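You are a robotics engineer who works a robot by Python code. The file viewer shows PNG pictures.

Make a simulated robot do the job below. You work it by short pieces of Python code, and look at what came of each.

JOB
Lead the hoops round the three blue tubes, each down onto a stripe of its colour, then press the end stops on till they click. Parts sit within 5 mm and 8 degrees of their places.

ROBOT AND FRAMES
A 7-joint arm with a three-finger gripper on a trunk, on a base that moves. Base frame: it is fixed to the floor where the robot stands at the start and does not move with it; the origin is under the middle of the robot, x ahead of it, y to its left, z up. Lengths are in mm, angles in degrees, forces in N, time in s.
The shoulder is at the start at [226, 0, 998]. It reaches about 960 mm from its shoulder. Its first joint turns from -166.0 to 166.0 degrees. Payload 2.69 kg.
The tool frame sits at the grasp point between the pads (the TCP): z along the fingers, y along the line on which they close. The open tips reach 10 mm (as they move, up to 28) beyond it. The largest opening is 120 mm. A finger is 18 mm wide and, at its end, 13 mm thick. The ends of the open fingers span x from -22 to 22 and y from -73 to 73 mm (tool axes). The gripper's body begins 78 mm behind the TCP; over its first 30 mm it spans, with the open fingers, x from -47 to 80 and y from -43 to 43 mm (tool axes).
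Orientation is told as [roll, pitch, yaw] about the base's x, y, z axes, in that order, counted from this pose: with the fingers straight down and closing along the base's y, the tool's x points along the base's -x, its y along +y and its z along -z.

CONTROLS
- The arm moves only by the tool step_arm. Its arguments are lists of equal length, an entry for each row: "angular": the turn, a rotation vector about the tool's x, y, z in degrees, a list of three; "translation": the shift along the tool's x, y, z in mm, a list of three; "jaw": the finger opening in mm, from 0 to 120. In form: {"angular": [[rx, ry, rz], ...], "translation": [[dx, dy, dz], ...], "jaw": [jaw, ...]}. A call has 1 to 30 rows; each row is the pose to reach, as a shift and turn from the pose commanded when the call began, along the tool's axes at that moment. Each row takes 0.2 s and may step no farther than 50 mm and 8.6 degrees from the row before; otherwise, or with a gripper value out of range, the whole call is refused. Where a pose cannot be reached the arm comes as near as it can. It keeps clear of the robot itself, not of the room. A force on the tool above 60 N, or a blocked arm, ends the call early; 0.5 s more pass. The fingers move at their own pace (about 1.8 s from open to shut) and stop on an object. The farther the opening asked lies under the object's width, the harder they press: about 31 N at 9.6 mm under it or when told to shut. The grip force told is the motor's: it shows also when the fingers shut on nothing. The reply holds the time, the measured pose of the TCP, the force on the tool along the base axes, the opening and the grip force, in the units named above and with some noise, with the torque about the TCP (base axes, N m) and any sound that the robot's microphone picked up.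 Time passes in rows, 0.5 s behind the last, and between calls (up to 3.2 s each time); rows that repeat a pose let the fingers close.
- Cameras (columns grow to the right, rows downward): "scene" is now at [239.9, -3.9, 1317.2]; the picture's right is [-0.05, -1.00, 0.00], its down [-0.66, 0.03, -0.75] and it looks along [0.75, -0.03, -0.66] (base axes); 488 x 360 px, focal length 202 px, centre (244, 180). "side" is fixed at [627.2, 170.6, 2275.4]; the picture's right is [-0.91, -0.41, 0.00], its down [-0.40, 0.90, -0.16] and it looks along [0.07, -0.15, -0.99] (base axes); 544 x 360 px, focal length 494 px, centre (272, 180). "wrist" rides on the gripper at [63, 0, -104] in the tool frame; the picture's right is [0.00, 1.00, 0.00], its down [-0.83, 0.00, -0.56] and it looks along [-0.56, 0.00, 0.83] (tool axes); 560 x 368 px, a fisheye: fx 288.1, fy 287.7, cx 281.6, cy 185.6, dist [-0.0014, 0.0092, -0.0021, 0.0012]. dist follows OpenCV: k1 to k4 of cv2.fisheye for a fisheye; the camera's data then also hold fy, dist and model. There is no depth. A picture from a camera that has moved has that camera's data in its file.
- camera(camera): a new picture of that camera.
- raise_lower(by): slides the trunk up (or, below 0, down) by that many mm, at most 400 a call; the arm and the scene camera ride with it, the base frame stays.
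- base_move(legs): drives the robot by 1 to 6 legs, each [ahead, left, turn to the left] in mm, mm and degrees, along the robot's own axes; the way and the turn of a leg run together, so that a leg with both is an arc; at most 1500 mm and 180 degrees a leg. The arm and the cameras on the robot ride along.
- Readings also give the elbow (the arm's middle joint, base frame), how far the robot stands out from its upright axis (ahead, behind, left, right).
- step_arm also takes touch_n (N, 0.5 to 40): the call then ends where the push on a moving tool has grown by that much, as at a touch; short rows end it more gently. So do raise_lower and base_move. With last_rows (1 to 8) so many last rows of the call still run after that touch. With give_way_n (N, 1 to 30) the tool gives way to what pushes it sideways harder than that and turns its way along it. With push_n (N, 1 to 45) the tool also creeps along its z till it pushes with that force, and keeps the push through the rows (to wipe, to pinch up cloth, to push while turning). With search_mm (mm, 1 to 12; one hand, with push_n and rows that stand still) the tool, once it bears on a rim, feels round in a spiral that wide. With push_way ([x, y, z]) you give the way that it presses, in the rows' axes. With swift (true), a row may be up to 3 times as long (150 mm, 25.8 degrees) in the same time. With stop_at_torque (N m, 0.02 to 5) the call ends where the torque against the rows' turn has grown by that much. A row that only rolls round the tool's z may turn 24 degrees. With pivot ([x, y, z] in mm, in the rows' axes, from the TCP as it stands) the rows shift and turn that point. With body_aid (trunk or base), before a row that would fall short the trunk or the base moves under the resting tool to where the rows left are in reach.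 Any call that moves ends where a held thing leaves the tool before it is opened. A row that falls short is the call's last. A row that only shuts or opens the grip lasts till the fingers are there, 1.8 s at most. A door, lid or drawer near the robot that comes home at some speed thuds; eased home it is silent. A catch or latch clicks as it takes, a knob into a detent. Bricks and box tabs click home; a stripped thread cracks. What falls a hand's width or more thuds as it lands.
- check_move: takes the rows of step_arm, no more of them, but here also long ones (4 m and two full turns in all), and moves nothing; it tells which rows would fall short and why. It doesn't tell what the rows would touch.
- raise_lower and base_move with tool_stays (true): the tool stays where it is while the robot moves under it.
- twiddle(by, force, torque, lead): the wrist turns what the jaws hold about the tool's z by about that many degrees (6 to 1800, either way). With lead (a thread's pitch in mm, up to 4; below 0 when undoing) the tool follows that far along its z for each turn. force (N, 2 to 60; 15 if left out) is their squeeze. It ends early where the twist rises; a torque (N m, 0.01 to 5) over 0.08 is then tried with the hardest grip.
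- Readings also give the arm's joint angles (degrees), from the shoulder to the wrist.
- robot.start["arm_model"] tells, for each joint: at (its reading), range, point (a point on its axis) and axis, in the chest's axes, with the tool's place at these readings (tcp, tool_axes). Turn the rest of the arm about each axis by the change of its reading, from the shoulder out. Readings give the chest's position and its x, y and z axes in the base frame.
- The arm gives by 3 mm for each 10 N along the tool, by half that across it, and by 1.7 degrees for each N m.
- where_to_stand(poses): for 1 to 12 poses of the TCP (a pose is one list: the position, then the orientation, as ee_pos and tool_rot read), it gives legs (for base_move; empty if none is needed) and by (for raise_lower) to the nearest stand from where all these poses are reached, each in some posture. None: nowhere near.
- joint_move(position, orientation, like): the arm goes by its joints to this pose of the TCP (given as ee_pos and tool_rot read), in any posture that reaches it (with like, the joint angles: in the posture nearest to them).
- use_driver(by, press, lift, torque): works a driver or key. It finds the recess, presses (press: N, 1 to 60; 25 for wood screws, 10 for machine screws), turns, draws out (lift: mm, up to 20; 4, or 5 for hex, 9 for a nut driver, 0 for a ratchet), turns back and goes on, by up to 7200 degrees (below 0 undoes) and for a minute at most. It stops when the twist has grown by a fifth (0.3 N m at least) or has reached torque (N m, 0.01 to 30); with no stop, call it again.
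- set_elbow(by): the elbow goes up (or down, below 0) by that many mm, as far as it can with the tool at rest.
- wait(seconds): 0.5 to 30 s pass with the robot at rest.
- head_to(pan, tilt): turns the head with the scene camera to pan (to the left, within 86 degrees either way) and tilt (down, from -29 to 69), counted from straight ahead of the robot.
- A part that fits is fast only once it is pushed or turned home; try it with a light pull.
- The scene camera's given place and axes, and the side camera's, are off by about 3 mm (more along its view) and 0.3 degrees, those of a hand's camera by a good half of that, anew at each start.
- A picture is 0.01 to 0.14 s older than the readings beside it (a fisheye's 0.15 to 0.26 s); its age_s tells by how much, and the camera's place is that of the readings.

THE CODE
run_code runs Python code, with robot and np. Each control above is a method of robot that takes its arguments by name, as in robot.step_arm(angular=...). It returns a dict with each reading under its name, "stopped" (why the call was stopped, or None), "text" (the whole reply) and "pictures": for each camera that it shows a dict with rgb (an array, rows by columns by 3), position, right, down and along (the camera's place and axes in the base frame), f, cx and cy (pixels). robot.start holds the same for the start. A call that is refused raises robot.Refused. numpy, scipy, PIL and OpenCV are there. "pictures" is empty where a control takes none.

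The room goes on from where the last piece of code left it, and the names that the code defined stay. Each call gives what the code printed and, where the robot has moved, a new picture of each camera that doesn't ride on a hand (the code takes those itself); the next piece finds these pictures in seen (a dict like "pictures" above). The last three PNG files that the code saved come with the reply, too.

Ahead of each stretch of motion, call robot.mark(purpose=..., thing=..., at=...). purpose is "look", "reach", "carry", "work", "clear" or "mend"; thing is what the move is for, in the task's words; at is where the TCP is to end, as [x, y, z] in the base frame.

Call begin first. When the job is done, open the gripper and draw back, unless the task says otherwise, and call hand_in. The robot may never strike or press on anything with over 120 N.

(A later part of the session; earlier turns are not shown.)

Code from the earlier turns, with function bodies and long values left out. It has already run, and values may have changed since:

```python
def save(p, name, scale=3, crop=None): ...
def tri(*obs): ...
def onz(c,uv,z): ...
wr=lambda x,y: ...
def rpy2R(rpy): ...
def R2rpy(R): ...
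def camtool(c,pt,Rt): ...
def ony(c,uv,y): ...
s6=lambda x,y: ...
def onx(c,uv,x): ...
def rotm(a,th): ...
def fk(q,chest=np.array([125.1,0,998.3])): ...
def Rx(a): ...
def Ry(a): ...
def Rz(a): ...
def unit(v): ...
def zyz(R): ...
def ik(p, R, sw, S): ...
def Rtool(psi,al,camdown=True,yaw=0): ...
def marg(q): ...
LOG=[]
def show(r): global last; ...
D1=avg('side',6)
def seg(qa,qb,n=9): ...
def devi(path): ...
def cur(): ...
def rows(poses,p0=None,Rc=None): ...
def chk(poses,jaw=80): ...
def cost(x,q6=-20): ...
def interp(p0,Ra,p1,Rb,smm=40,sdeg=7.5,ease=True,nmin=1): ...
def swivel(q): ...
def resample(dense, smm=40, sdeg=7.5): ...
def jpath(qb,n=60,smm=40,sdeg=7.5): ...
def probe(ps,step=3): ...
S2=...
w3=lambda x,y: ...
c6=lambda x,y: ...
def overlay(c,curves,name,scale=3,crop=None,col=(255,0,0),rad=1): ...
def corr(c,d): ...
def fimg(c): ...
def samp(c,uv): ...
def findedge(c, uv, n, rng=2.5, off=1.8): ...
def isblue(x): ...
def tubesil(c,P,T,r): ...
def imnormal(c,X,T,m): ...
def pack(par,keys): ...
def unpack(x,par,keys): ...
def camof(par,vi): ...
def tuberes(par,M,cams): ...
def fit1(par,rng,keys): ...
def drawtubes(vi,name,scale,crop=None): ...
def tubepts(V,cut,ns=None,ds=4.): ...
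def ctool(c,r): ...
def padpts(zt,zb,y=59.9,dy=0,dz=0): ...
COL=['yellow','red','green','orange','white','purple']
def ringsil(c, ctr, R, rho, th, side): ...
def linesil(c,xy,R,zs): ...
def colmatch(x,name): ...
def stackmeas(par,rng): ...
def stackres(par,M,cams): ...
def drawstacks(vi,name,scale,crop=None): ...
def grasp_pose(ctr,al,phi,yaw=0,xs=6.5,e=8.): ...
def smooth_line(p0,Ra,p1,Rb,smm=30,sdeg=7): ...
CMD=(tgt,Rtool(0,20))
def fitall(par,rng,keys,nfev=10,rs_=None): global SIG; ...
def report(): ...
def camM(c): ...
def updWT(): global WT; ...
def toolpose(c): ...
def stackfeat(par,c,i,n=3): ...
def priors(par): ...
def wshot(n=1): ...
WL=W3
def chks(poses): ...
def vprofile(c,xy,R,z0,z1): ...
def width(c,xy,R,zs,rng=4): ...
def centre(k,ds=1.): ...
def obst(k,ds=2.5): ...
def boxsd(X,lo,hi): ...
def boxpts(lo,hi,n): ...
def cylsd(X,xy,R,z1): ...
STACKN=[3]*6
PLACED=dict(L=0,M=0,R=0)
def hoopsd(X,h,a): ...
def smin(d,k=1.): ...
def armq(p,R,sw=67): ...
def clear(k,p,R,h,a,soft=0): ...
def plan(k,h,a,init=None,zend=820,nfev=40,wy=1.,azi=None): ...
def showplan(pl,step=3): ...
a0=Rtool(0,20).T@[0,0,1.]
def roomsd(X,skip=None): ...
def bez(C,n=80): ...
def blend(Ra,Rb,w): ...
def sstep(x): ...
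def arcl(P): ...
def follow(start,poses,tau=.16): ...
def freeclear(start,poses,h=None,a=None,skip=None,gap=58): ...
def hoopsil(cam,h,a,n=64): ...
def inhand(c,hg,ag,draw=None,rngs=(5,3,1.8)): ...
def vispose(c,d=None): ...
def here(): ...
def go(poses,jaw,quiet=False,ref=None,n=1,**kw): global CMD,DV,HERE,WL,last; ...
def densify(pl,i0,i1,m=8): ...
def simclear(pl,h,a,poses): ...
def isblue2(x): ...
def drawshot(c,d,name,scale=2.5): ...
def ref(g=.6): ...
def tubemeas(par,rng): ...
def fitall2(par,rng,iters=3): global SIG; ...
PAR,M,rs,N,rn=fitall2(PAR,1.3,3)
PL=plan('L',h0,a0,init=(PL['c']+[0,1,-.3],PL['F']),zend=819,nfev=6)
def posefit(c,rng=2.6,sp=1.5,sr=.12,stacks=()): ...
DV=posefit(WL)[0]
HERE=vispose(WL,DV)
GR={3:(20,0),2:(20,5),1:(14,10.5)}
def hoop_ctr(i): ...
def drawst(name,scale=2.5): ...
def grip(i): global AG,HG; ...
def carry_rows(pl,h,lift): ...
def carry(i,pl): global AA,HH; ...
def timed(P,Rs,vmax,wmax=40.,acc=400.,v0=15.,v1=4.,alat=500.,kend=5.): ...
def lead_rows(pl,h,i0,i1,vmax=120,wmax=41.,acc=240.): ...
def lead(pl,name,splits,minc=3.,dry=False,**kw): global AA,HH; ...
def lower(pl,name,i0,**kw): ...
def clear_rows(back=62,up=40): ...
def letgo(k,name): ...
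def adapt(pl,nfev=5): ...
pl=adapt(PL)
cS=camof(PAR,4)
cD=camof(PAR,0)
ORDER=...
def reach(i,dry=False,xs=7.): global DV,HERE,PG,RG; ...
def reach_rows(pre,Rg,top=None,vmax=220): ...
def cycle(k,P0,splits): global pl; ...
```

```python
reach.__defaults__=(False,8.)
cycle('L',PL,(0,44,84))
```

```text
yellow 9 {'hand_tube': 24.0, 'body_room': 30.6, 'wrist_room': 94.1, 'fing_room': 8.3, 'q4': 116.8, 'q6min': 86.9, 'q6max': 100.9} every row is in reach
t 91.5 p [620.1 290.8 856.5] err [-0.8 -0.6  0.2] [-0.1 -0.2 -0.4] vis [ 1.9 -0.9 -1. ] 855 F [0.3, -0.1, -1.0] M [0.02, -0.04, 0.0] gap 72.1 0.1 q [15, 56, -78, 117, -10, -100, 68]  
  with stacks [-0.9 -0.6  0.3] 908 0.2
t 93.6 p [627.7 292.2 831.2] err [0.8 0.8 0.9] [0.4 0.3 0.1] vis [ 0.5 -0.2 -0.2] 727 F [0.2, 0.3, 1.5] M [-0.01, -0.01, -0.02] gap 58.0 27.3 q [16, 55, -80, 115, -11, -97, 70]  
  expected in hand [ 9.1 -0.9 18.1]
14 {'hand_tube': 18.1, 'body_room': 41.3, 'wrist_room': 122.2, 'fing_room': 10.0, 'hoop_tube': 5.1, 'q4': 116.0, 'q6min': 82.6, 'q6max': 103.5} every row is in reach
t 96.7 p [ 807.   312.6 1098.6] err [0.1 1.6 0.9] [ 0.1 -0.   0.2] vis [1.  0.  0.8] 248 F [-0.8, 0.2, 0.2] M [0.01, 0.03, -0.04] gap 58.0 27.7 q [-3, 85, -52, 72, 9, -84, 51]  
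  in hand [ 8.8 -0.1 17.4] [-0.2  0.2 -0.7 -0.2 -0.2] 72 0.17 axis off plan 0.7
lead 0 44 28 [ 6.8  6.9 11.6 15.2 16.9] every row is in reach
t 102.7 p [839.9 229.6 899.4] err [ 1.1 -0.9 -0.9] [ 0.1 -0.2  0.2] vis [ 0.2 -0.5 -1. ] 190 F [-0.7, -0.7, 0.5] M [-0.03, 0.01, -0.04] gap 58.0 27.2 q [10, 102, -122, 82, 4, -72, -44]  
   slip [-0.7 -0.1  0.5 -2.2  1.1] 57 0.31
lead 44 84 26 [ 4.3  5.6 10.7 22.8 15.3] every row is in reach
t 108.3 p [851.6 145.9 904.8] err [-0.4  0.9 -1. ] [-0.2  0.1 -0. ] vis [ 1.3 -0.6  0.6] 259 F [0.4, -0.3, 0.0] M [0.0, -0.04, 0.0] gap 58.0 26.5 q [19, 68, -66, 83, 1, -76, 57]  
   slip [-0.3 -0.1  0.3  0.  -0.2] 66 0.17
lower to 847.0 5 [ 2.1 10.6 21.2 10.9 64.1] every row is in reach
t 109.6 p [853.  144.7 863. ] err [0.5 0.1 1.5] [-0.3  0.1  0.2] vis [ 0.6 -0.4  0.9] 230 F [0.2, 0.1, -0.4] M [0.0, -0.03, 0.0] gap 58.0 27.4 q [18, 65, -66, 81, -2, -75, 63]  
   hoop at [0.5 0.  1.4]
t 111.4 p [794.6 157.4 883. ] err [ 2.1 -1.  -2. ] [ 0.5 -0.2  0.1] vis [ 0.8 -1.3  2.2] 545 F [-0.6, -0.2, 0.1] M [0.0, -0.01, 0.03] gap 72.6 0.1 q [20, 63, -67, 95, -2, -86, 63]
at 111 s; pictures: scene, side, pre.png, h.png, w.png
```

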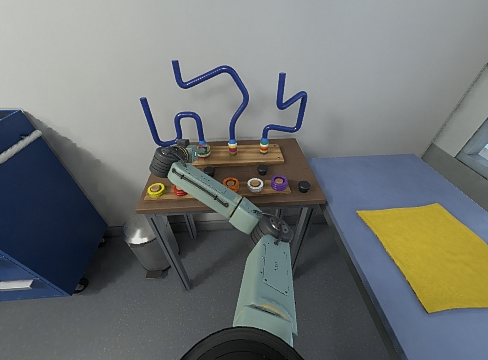

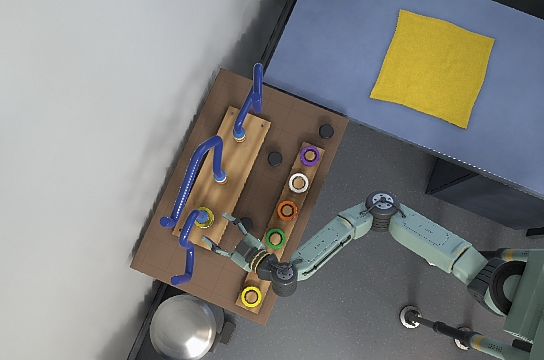

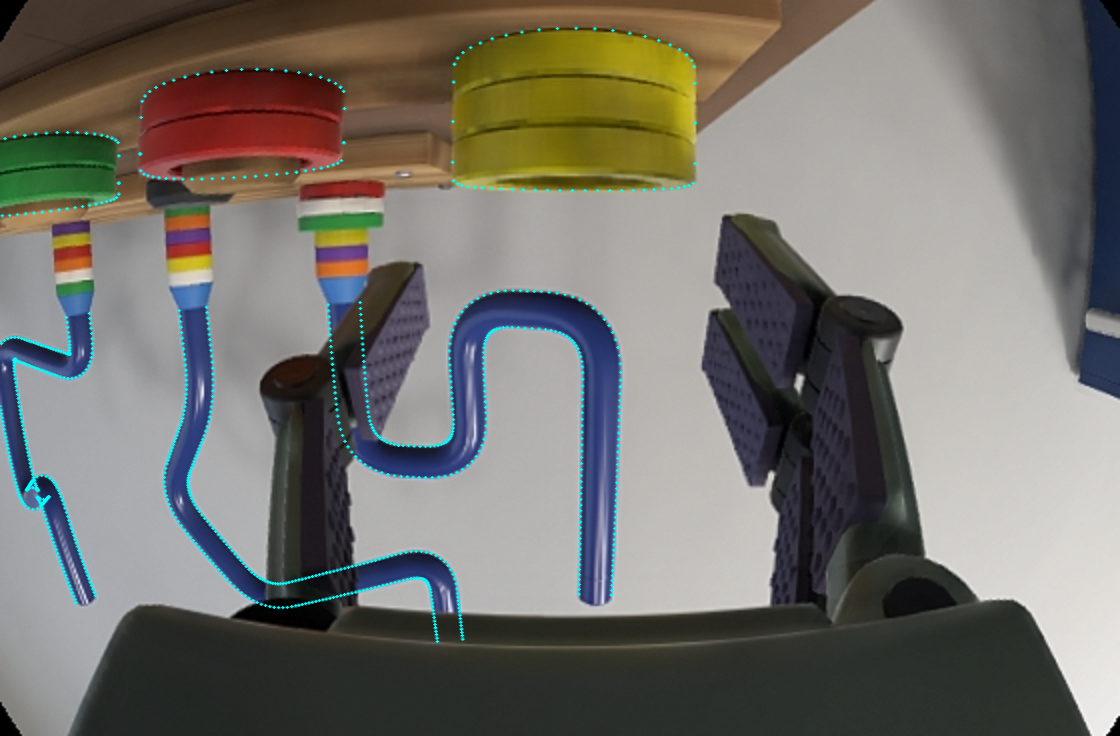

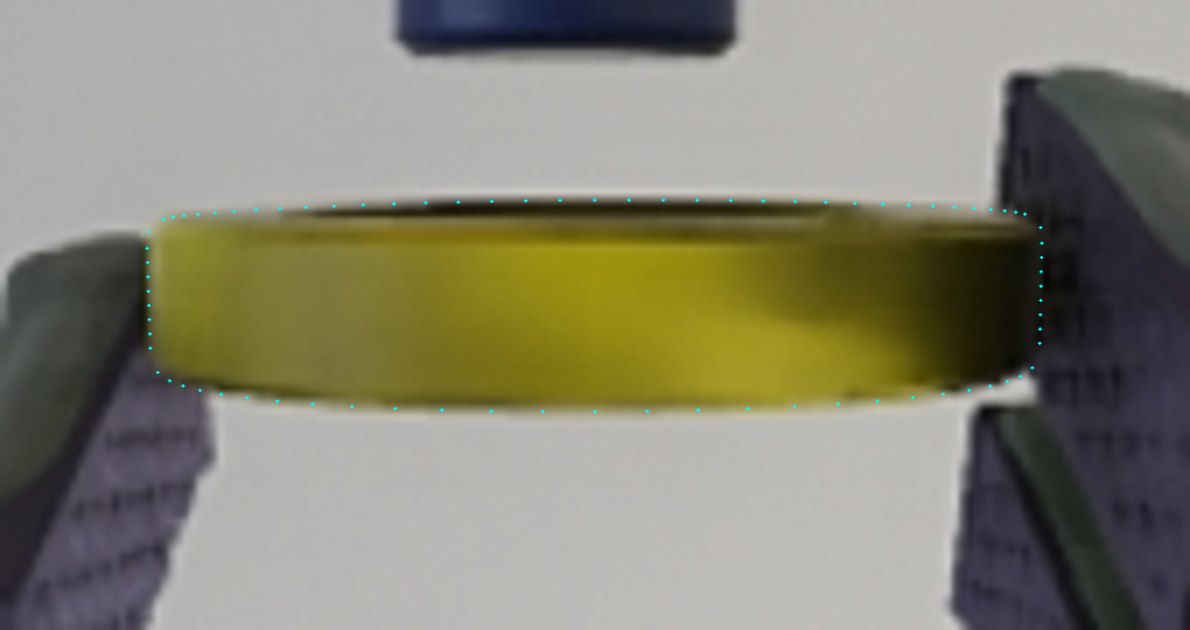

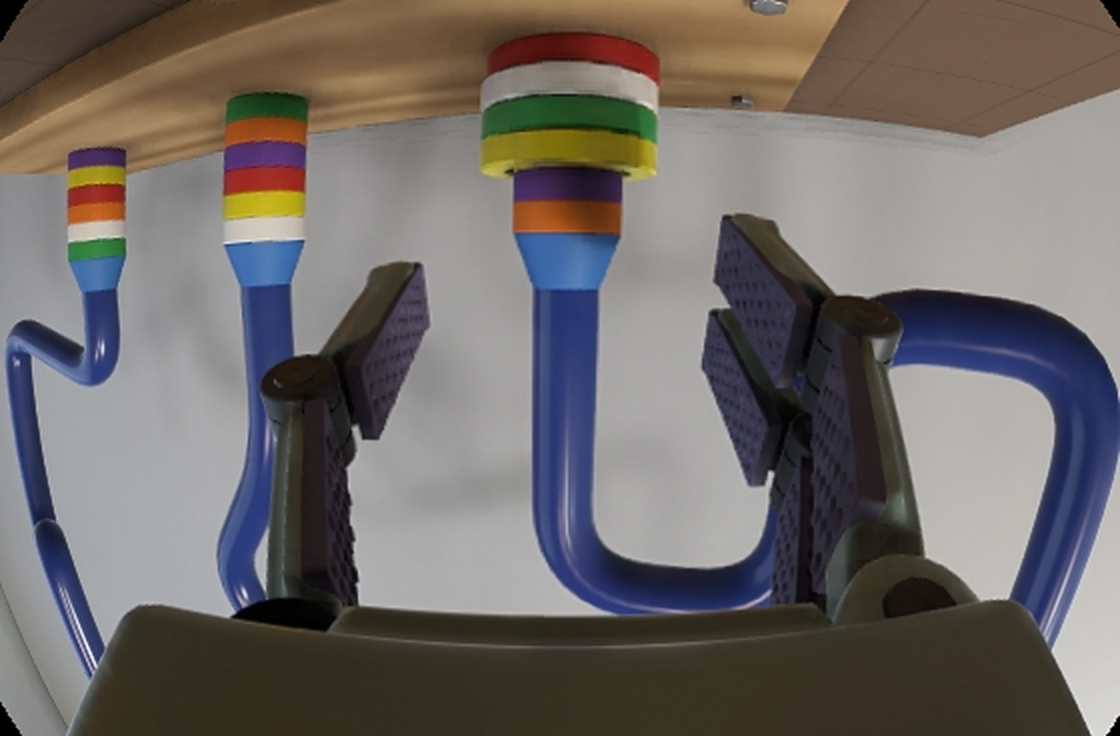

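```python
reach.__defaults__=(False,7.3)
cycle('L',PL,(0,44,84))
```

```text
purple 12 {'hand_tube': 24.0, 'body_room': 29.6, 'wrist_room': 90.2, 'fing_room': 7.9, 'q4': 129.3, 'q6min': 49.3, 'q6max': 87.2} every row is in reach
t 114.1 p [ 630.9 -158.3  858.1] err [-0.8  0.8  2.5] [-0.2  0.  -0.1] vis [2.5 1.1 1.3] 738 F [-0.7, 0.5, -0.2] M [0.0, 0.01, 0.01] gap 72.6 0.0 q [90, 47, -79, 130, 30, -59, 26]  
  with stacks [-0.9  1.1  1.7] 791 0.21
t 116.2 p [ 637.  -158.7  828.8] err [-0.7  0.4 -0.8] [-0.2  0.1 -0.2] vis [1.1 0.2 0.7] 629 F [0.8, -0.3, 0.0] M [0.01, 0.01, 0.01] gap 57.5 28.3 q [91, 44, -82, 128, 27, -56, 24]  
  expected in hand [ 6.3 -0.3 18.9]
19 {'hand_tube': 4.6, 'body_room': 31.6, 'wrist_room': 113.8, 'fing_room': 7.4, 'hoop_tube': 5.5, 'q4': 130.6, 'q6min': 47.1, 'q6max': 91.3} every row is in reach
Traceback (most recent call last):
  File "code54", line 3, in <module>
    cycle('L',PL,(0,44,84))
    ~~~~~^^^^^^^^^^^^^^^^^^
  File "code52", line 24, in cycle
    reach(i); grip(i); x,md=carry(i,P0)
                            ~~~~~^^^^^^
  File "code48", line 21, in carry
    assert min(fc['hand_tube'],fc['body_room'],fc['wrist_room'])>5 and fc['hoop_tube']>-1.5 and 'every' in tx
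           ^^^^^^^^^^^^^^^^^^^^^^^^^^^^^^^^^^^^^^^^^^^^^^^^^^^^^^^^^^^^^^^^^^^^^^^^^^^^^^^^^^^^^^^^^^^^^^^^^^
AssertionError
at 116 s; pictures: scene, side, pre.png
```

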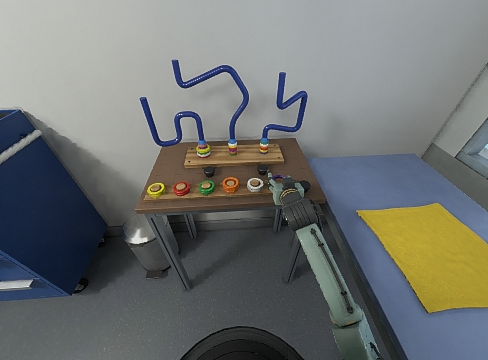

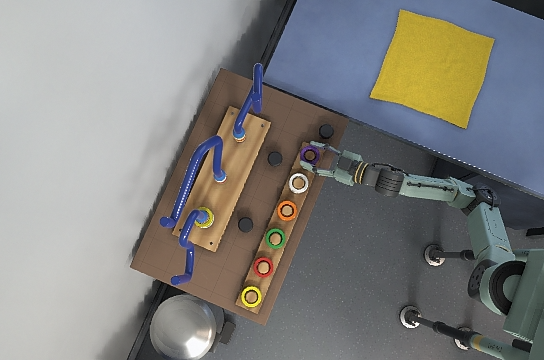

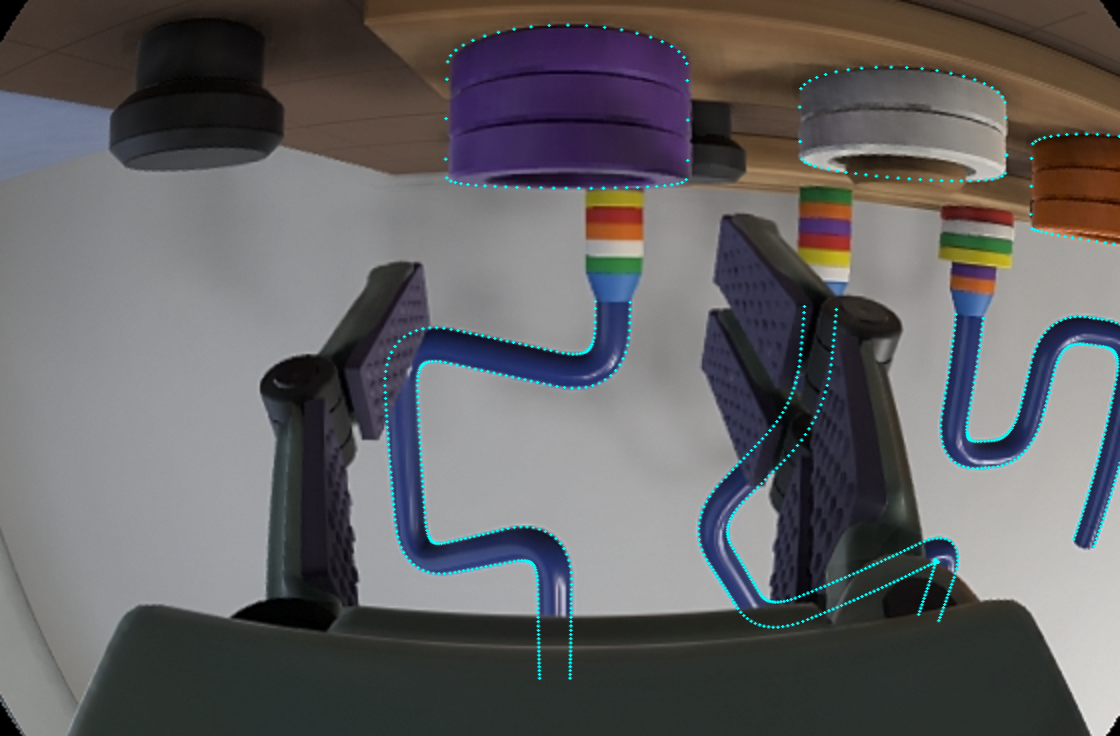

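```python
def carry_rows(pl,h,lift):
    p0,Ra=here(); c0=p0+Ra@h; c1=pl['c'][0]; Rb=pl['R'][0]; up=np.array([0,0,1.])
    zt=Rb[:,2]; cm=c0+up*lift; H=c1[2]-cm[2]; back=unit(np.r_[(c0-c1)[:2],0]*[1,.15,0]); b2=-unit(zt*[1,1,0])
    C=np.vstack([np.linspace(c0,cm,10)[:-1],bez([cm,cm+up*H*.5,c1+back*130+up*18,c1+b2*30+up*34,c1])])
    s=arcl(C); Rs=blend(Ra,Rb,sstep((s-lift)/(s[-1]-lift-10)))
    return timed(C-Rs@h,Rs,np.where(s<lift*.75,60,220),acc=420)[0]
def rest(k,P0,splits):
    global pl
    name=ORDER[k][PLACED[k]]; i=COL.index(name)
    x,md=carry(i,P0)
    assert np.abs(x[:3]).max()<3 and md<.5 and 3<HH[0]<14, 'check grip'
    pl=adapt(P0); lead(pl,name,splits); lower(pl,name,splits[-1]); letgo(k,name)
rest('L',PL,(0,44,84))
```

```text
20 {'hand_tube': 14.7, 'body_room': 31.6, 'wrist_room': 113.8, 'fing_room': 7.4, 'hoop_tube': 6.6, 'q4': 131.8, 'q6min': 47.1, 'q6max': 94.6} every row is in reach
t 120.6 p [ 802.   310.5 1097.4] err [-3.2 -0.6  1.9] [ 0.3 -0.1 -0. ] vis [ 1.9  0.9 -1.2] 254 F [-1.0, -0.1, -0.4] M [-0.01, 0.01, 0.03] gap 57.5 28.6 q [2, 91, -63, 74, 18, -83, 59]  
  in hand [ 5.4 -0.3 18.9] [-0.9  0.  -0.  -0.2  0. ] 73 0.22 axis off plan 0.4
lead 0 44 28 [ 6.7  7.7 14.  17.5 24.4] every row is in reach
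t 126.8 p [837.1 227.5 903.6] err [ 0.5 -2.1  0.9] [0.2 0.2 0.2] vis [ 0.4 -1.  -1.4] 212 F [-0.1, 0.9, 1.1] M [0.01, 0.02, 0.02] gap 57.5 28.6 q [10, 104, -123, 83, 8, -72, -44]  
   slip [-0.1 -0.   0.2  0.1  0.1] 64 0.28
lead 44 84 26 [ 4.8  5.  15.5 28.5 26. ] every row is in reach
t 132.2 p [849.9 145.8 902.7] err [0.5 0.4 0.2] [-0.4  0.1  0.1] vis [-0.5 -0.6  1.2] 264 F [0.3, 0.3, -0.1] M [0.01, 0.02, 0.01] gap 57.5 28.6 q [18, 66, -65, 84, -1, -76, 55]  
   slip [ 0.  -0.  -0.1  0.1  0. ] 64 0.25
lower to 860.2 4 [ 2.1 10.  21.1 15.9 70.4] every row is in reach
t 133.4 p [850.  146.1 870.6] err [ 0.3  0.7 -1.1] [-0.1 -0.1 -0. ] vis [ 0.8 -1.4  1.2] 252 F [0.1, 0.7, -0.2] M [0.02, -0.01, -0.01] gap 57.5 27.7 q [17, 63, -64, 82, -4, -76, 60]  
   hoop at [ 0.3  0.6 -1.1]
t 135.2 p [790.7 159.6 885.4] err [ 1.2 -0.   0.4] [ 0.5 -0.2  0.1] vis [1.  0.  1.9] 583 F [0.1, 1.1, 0.3] M [0.0, -0.01, 0.05] gap 72.1 0.1 q [20, 61, -66, 96, -5, -86, 60]
at 135 s; pictures: scene, side, h.png, w.png
```

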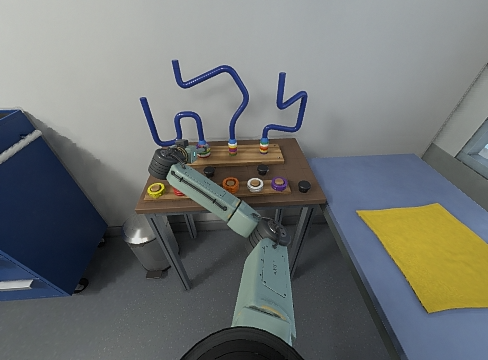

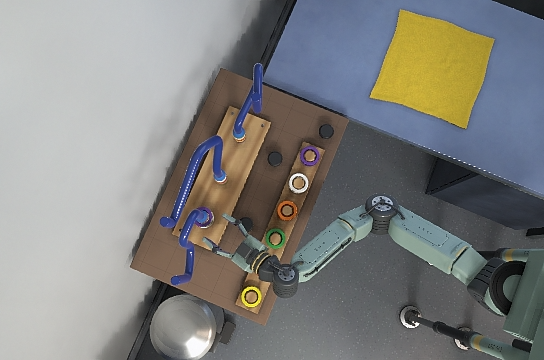

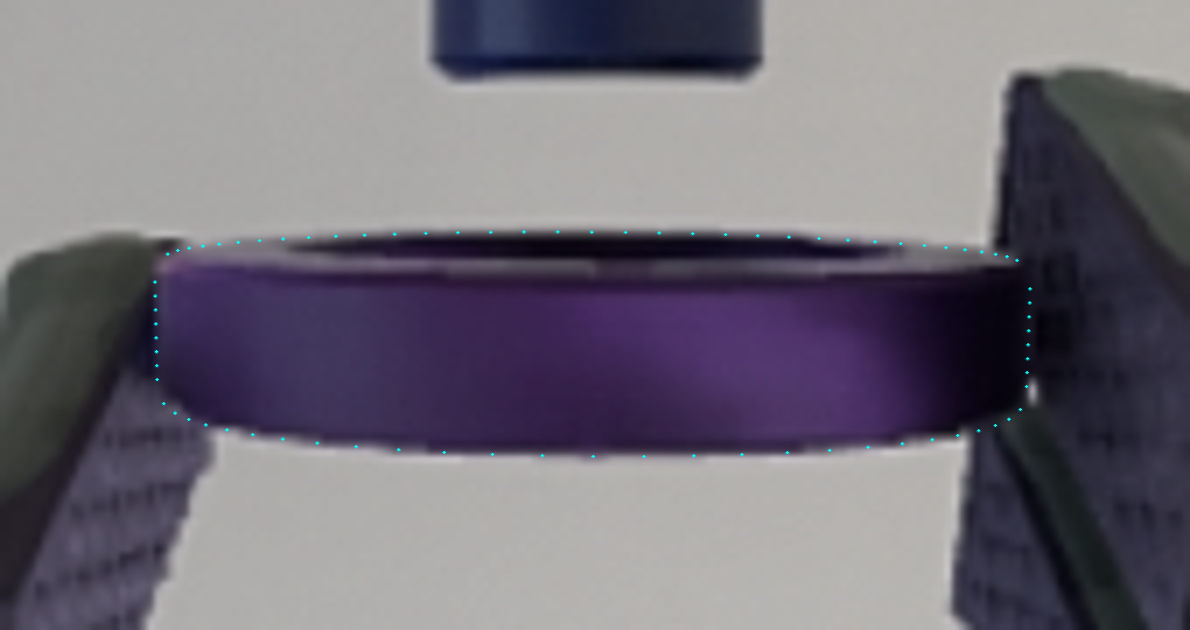

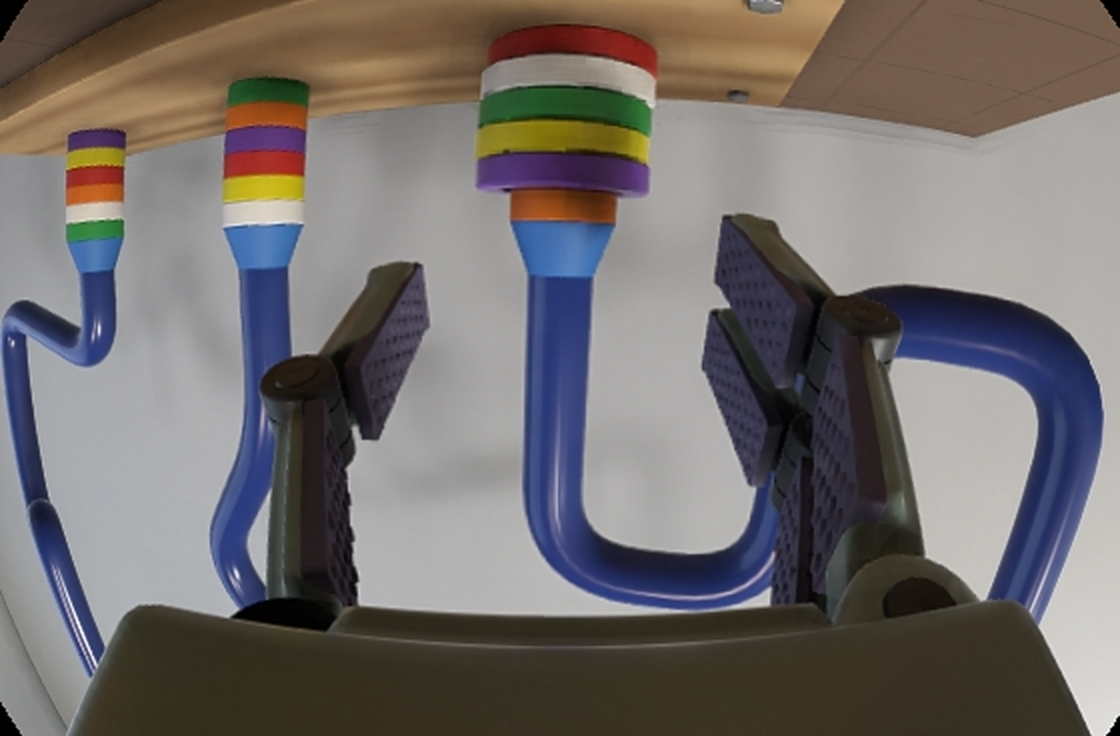

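```python
cycle('L',PL,(0,44,84))
```

```text
orange 9 {'hand_tube': 23.8, 'body_room': 30.2, 'wrist_room': 89.4, 'fing_room': 8.0, 'q4': 136.4, 'q6min': 75.1, 'q6max': 88.5} every row is in reach
t 137.1 p [626.3  21.9 858.9] err [-0.8  1.1  3.3] [-0.3 -0.1 -0.1] vis [1.3 3.  3.1] 712 F [0.2, 0.2, 0.5] M [-0.01, 0.0, 0.01] gap 72.1 0.0 q [66, 42, -82, 137, 3, -78, 42]  
  with stacks [-0.7  1.6  3. ] 789 0.23
t 139.1 p [631.6  19.7 826.6] err [-1.5 -1.1 -3. ] [ 0.3  0.5 -0.1] vis [-0.6 -0.2  0.3] 583 F [-0.8, 0.5, 0.8] M [0.0, -0.01, 0.0] gap 57.7 28.5 q [69, 39, -86, 134, 1, -74, 41]  
  expected in hand [ 3.8  1.1 18.9]
16 {'hand_tube': 16.4, 'body_room': 37.4, 'wrist_room': 116.6, 'fing_room': 5.3, 'hoop_tube': 6.0, 'q4': 135.7, 'q6min': 72.3, 'q6max': 97.7} every row is in reach
t 142.6 p [ 802.   310.  1092.8] err [-2.4 -1.1 -0.3] [ 0.2 -0.1  0.2] vis [ 0.8  0.1 -0.8] 270 F [0.0, -0.3, 0.3] M [-0.01, 0.0, -0.03] gap 57.7 27.5 q [0, 85, -55, 75, 11, -84, 54]  
  in hand [ 2.5  0.1 18.2] [-1.3  0.4 -0.7 -2.2  0. ] 56 0.44 axis off plan 2.8
Traceback (most recent call last):
  File "code56", line 2, in <module>
    cycle('L',PL,(0,44,84))
    ~~~~~^^^^^^^^^^^^^^^^^^
  File "code52", line 25, in cycle
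    assert np.abs(x[:3]).max()<3 and md<.5 and 3<HH[0]<14, 'check grip'
           ^^^^^^^^^^^^^^^^^^^^^^^^^^^^^^^^^^^^^^^^^^^^^^
AssertionError: check grip
at 143 s; pictures: scene, side, pre.png, h.png
```

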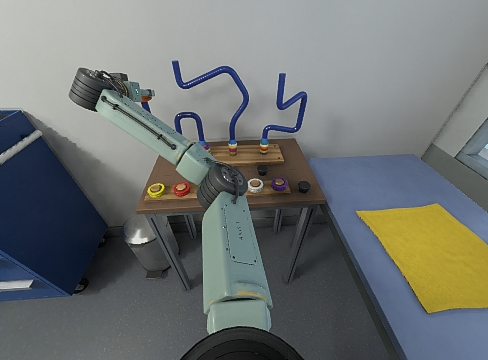

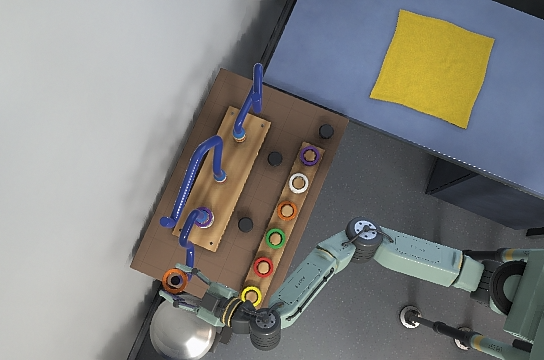

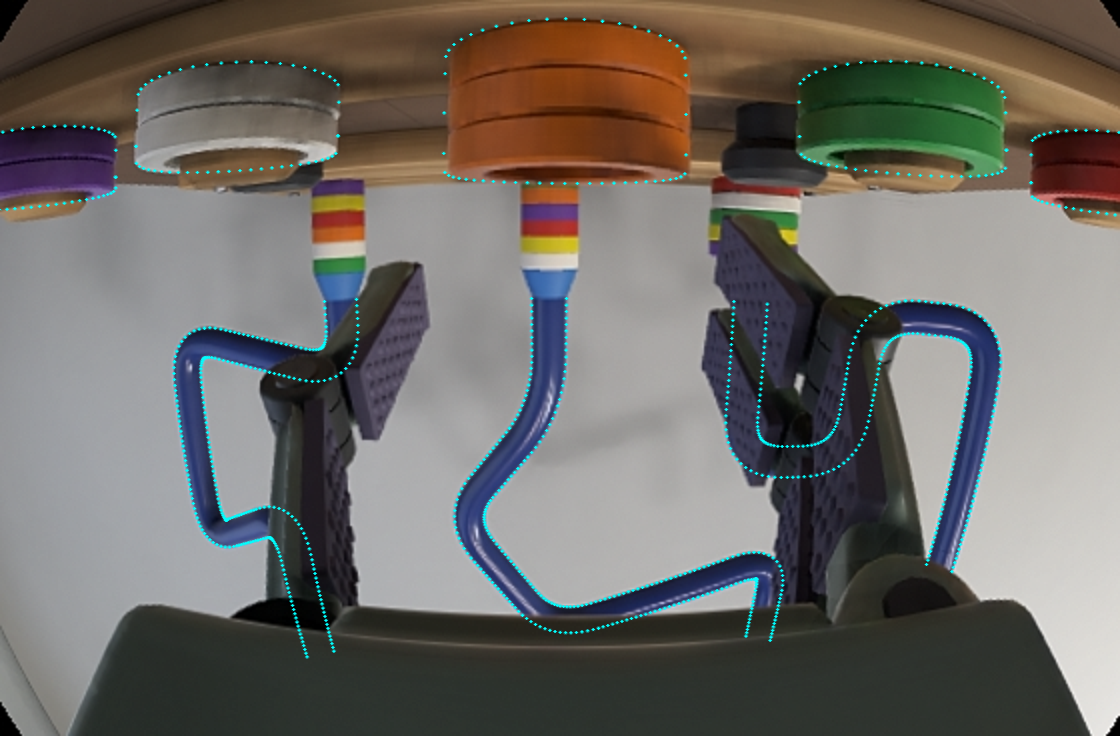

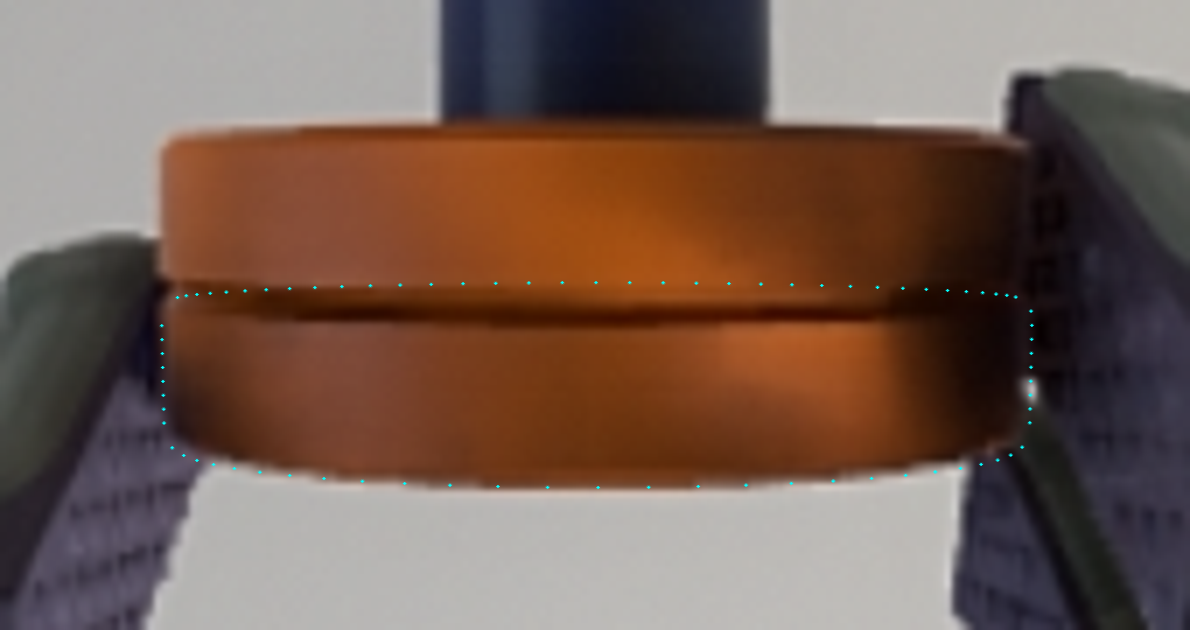

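```python
save(WL,'two.png',2)
STACKN[3]=1
h1=np.array([2.3,-.3,19.3]); a1=a0.copy(); h2=h1-10*a1
p0,Ra=here(); c0=p0+Ra@h2; print('lower hoop at',c0)
Rb=Rtool(0,20); c1=np.r_[PAR['P'][3],832.]; up=np.array([0,0,1.])
C=bez([c0,c0+up*45+[-10,0,0],c0+[-130,-20,30],c1+up*140,c1]); s=arcl(C); Rs=blend(Ra,Rb,sstep(s/s[-1]))
ps=timed(C-Rs@h2,Rs,170,acc=250,v0=15,v1=4)[0]; fc=freeclear(here(),ps,h2,a1,3); tx=chks(ps); print(len(ps),fc,tx)
assert 'every' in tx and fc['hand_tube']>8
robot.mark(purpose='mend',thing='orange hoops',at=ps[-1][0].round().tolist())
r=go(ps,47,n=1,ref=ref()); print(r['ee_pos'],CMD[0])
for j in range(5):
    c=wshot(); d=posefit(c,stacks=(2,4))[0]; print(c['age_s'],toolpose(c)[0]-CMD[0],vispose(c,d)[0]-CMD[0])
WL=c; DV=d; HERE=vispose(c,d); drawst('w.png')
```

```text
lower hoop at [ 819.57  309.54 1074.23]
19 {'hand_tube': 16.9, 'body_room': 44.6, 'wrist_room': 134.3, 'fing_room': 20.8, 'hoop_tube': 3.8, 'q4': 136.1, 'q6min': 74.4, 'q6max': 97.9} every row is in reach
t 146.8 p [631.7  20.8 851.8] err [ 1.1 -0.3  1. ] [-0.1  0.1 -0.2] vis [-0.5  1.   0.2] 698 F [-0.4, 0.4, 0.0] M [0.02, 0.01, -0.03] gap 57.7 28.1 q [65, 41, -81, 136, 3, -77, 41]  
[631.0, 21.1, 851.9] [630.61  21.1  850.76]
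0.158 [ 1.17  0.06 -0.09] [ 1.13 -0.01  0.77]
0.158 [ 1.17  0.06 -0.09] [ 1.13 -0.01  0.77]
0.158 [ 1.17  0.06 -0.09] [ 1.12 -0.03  0.79]
0.158 [ 1.17  0.06 -0.09] [ 1.13 -0.01  0.77]
0.158 [ 1.17  0.06 -0.09] [ 1.12 -0.01  0.77]
at 147 s; pictures: scene, side, two.png, w.png
```

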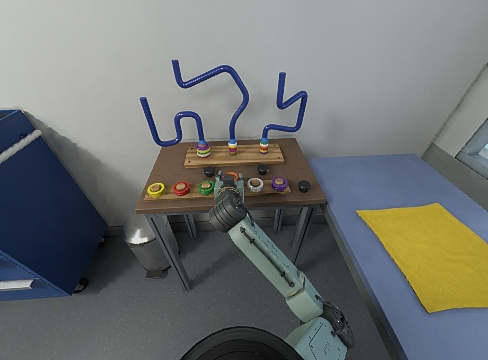

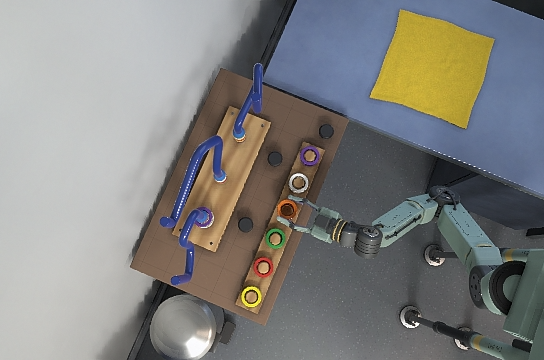

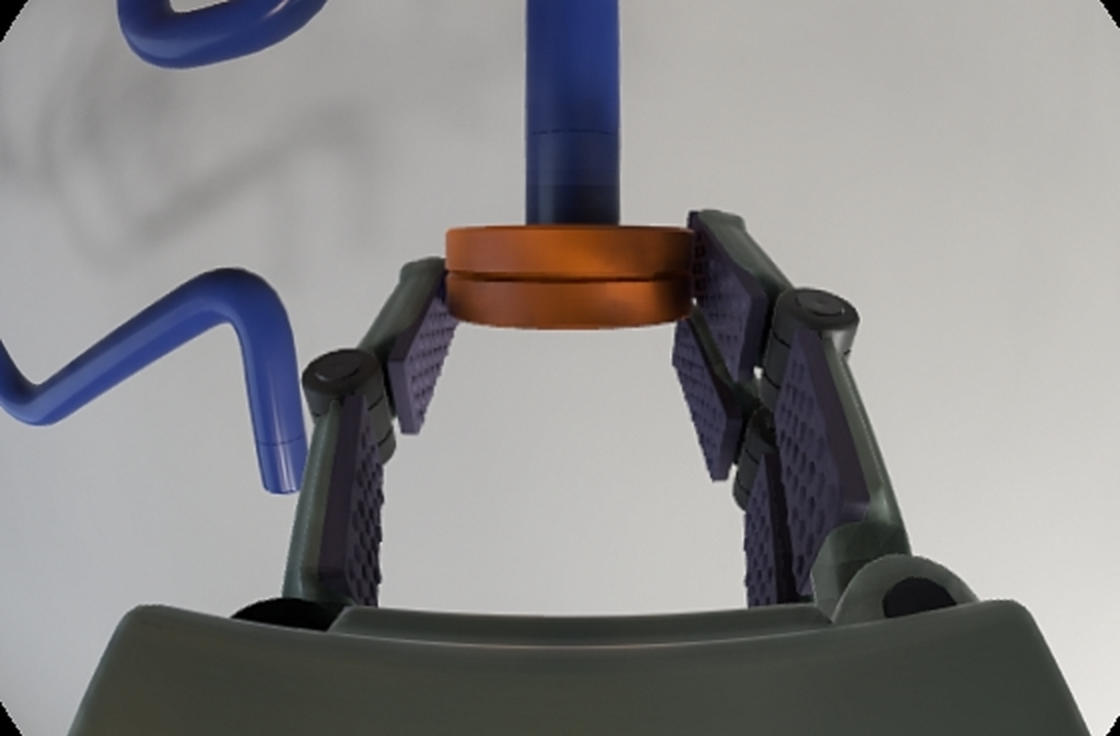

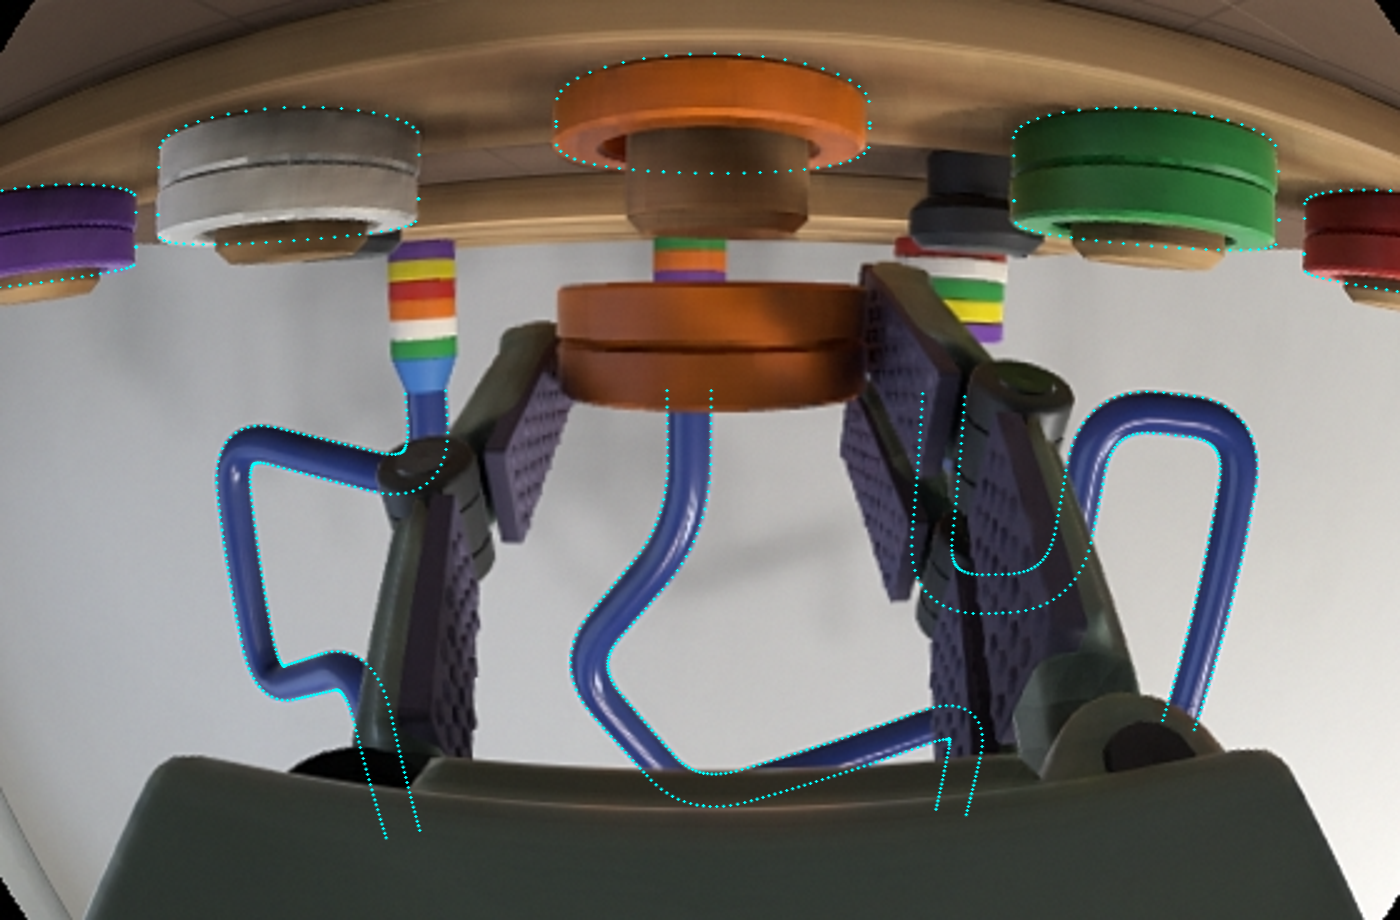

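```python
p0,Ra=here(); c1=np.r_[PAR['P'][3]+[0,1.5],807.0]; p1=c1-Rb@h2
C=bez([p0,np.r_[p1[:2],p0[2]-8],p1],30); ps=timed(C,blend(Ra,Rb,np.linspace(0,1,30)),25,v0=10,v1=3,kend=3)[0]
robot.mark(purpose='mend',thing='orange hoops',at=p1.round().tolist())
r=go(ps,47,n=2,ref=ref(.6),touch_n=4); STACKN[3]=3; drawst('w.png'); print(r['ee_pos'],p1)
```

```text
t 148.9 p [630.1  22.  826.8] err [-0.5 -0.6  1. ] [-0.1  0.1  0.3] vis [-0.3  0.1  0.9] 607 F [0.9, 0.3, 2.4] M [0.07, 0.03, -0.01] gap 57.7 28.3 q [69, 38, -86, 135, 0, -73, 40]  
[630.1, 21.7, 827.2] [630.61  22.6  825.76]
at 149 s; pictures: scene, side, w.png
```

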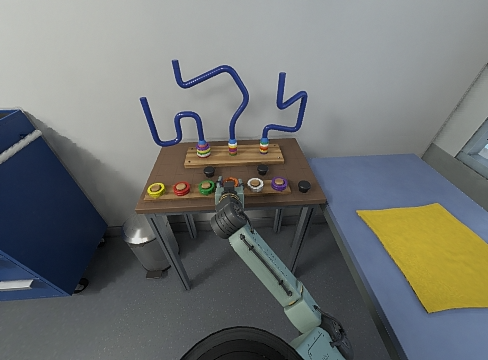

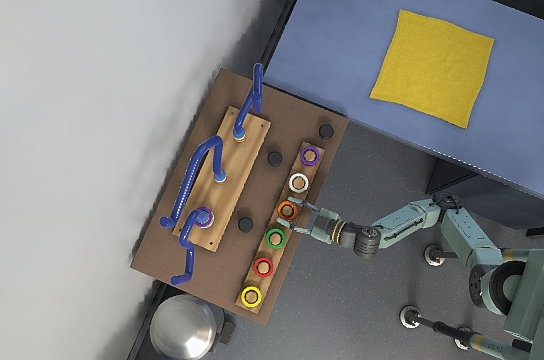

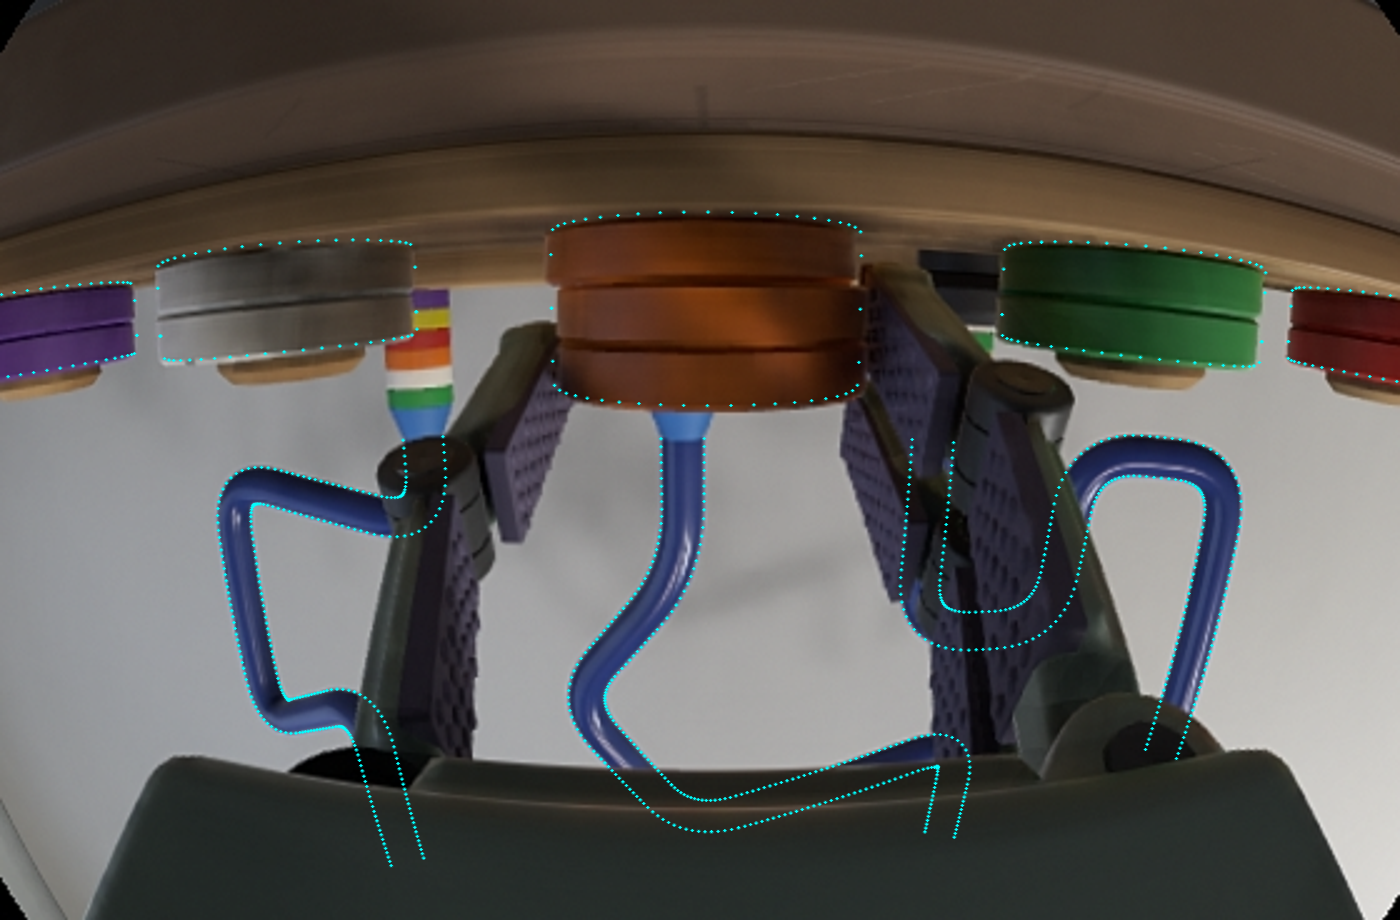

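```python
p0,Ra=here(); ctr=p0+Ra@h1; print(ctr)
hw=np.array([6.8,-.3,18.5]); p1=ctr-Ra@hw+[0,0,.3]
robot.mark(purpose='mend',thing='orange hoop',at=p1.round().tolist())
r=go([(p0,Ra),((p0+p1)/2,Ra),(p1,Ra),(p1,Ra)],[66,66,66,47],n=2,ref=(p0,Ra)); drawst('w.png')
HG=HERE[1].T@(ctr-HERE[0]); AG=HERE[1].T@[0,0,1.]; print(HG)
```

```text
[647.44  21.84 817.99]
t 151.0 p [632.2  22.  829.1] err [-0.2 -0.1 -1.9] [ 0. -0. -0.] vis [-0.4  0.1  0.6] 612 F [0.1, 0.9, 0.0] M [-0.01, -0.01, 0.01] gap 57.7 29.6 q [68, 38, -85, 134, 1, -73, 40]  
[ 5.2  -0.21 18.09]
at 151 s; pictures: scene, side, w.png
```

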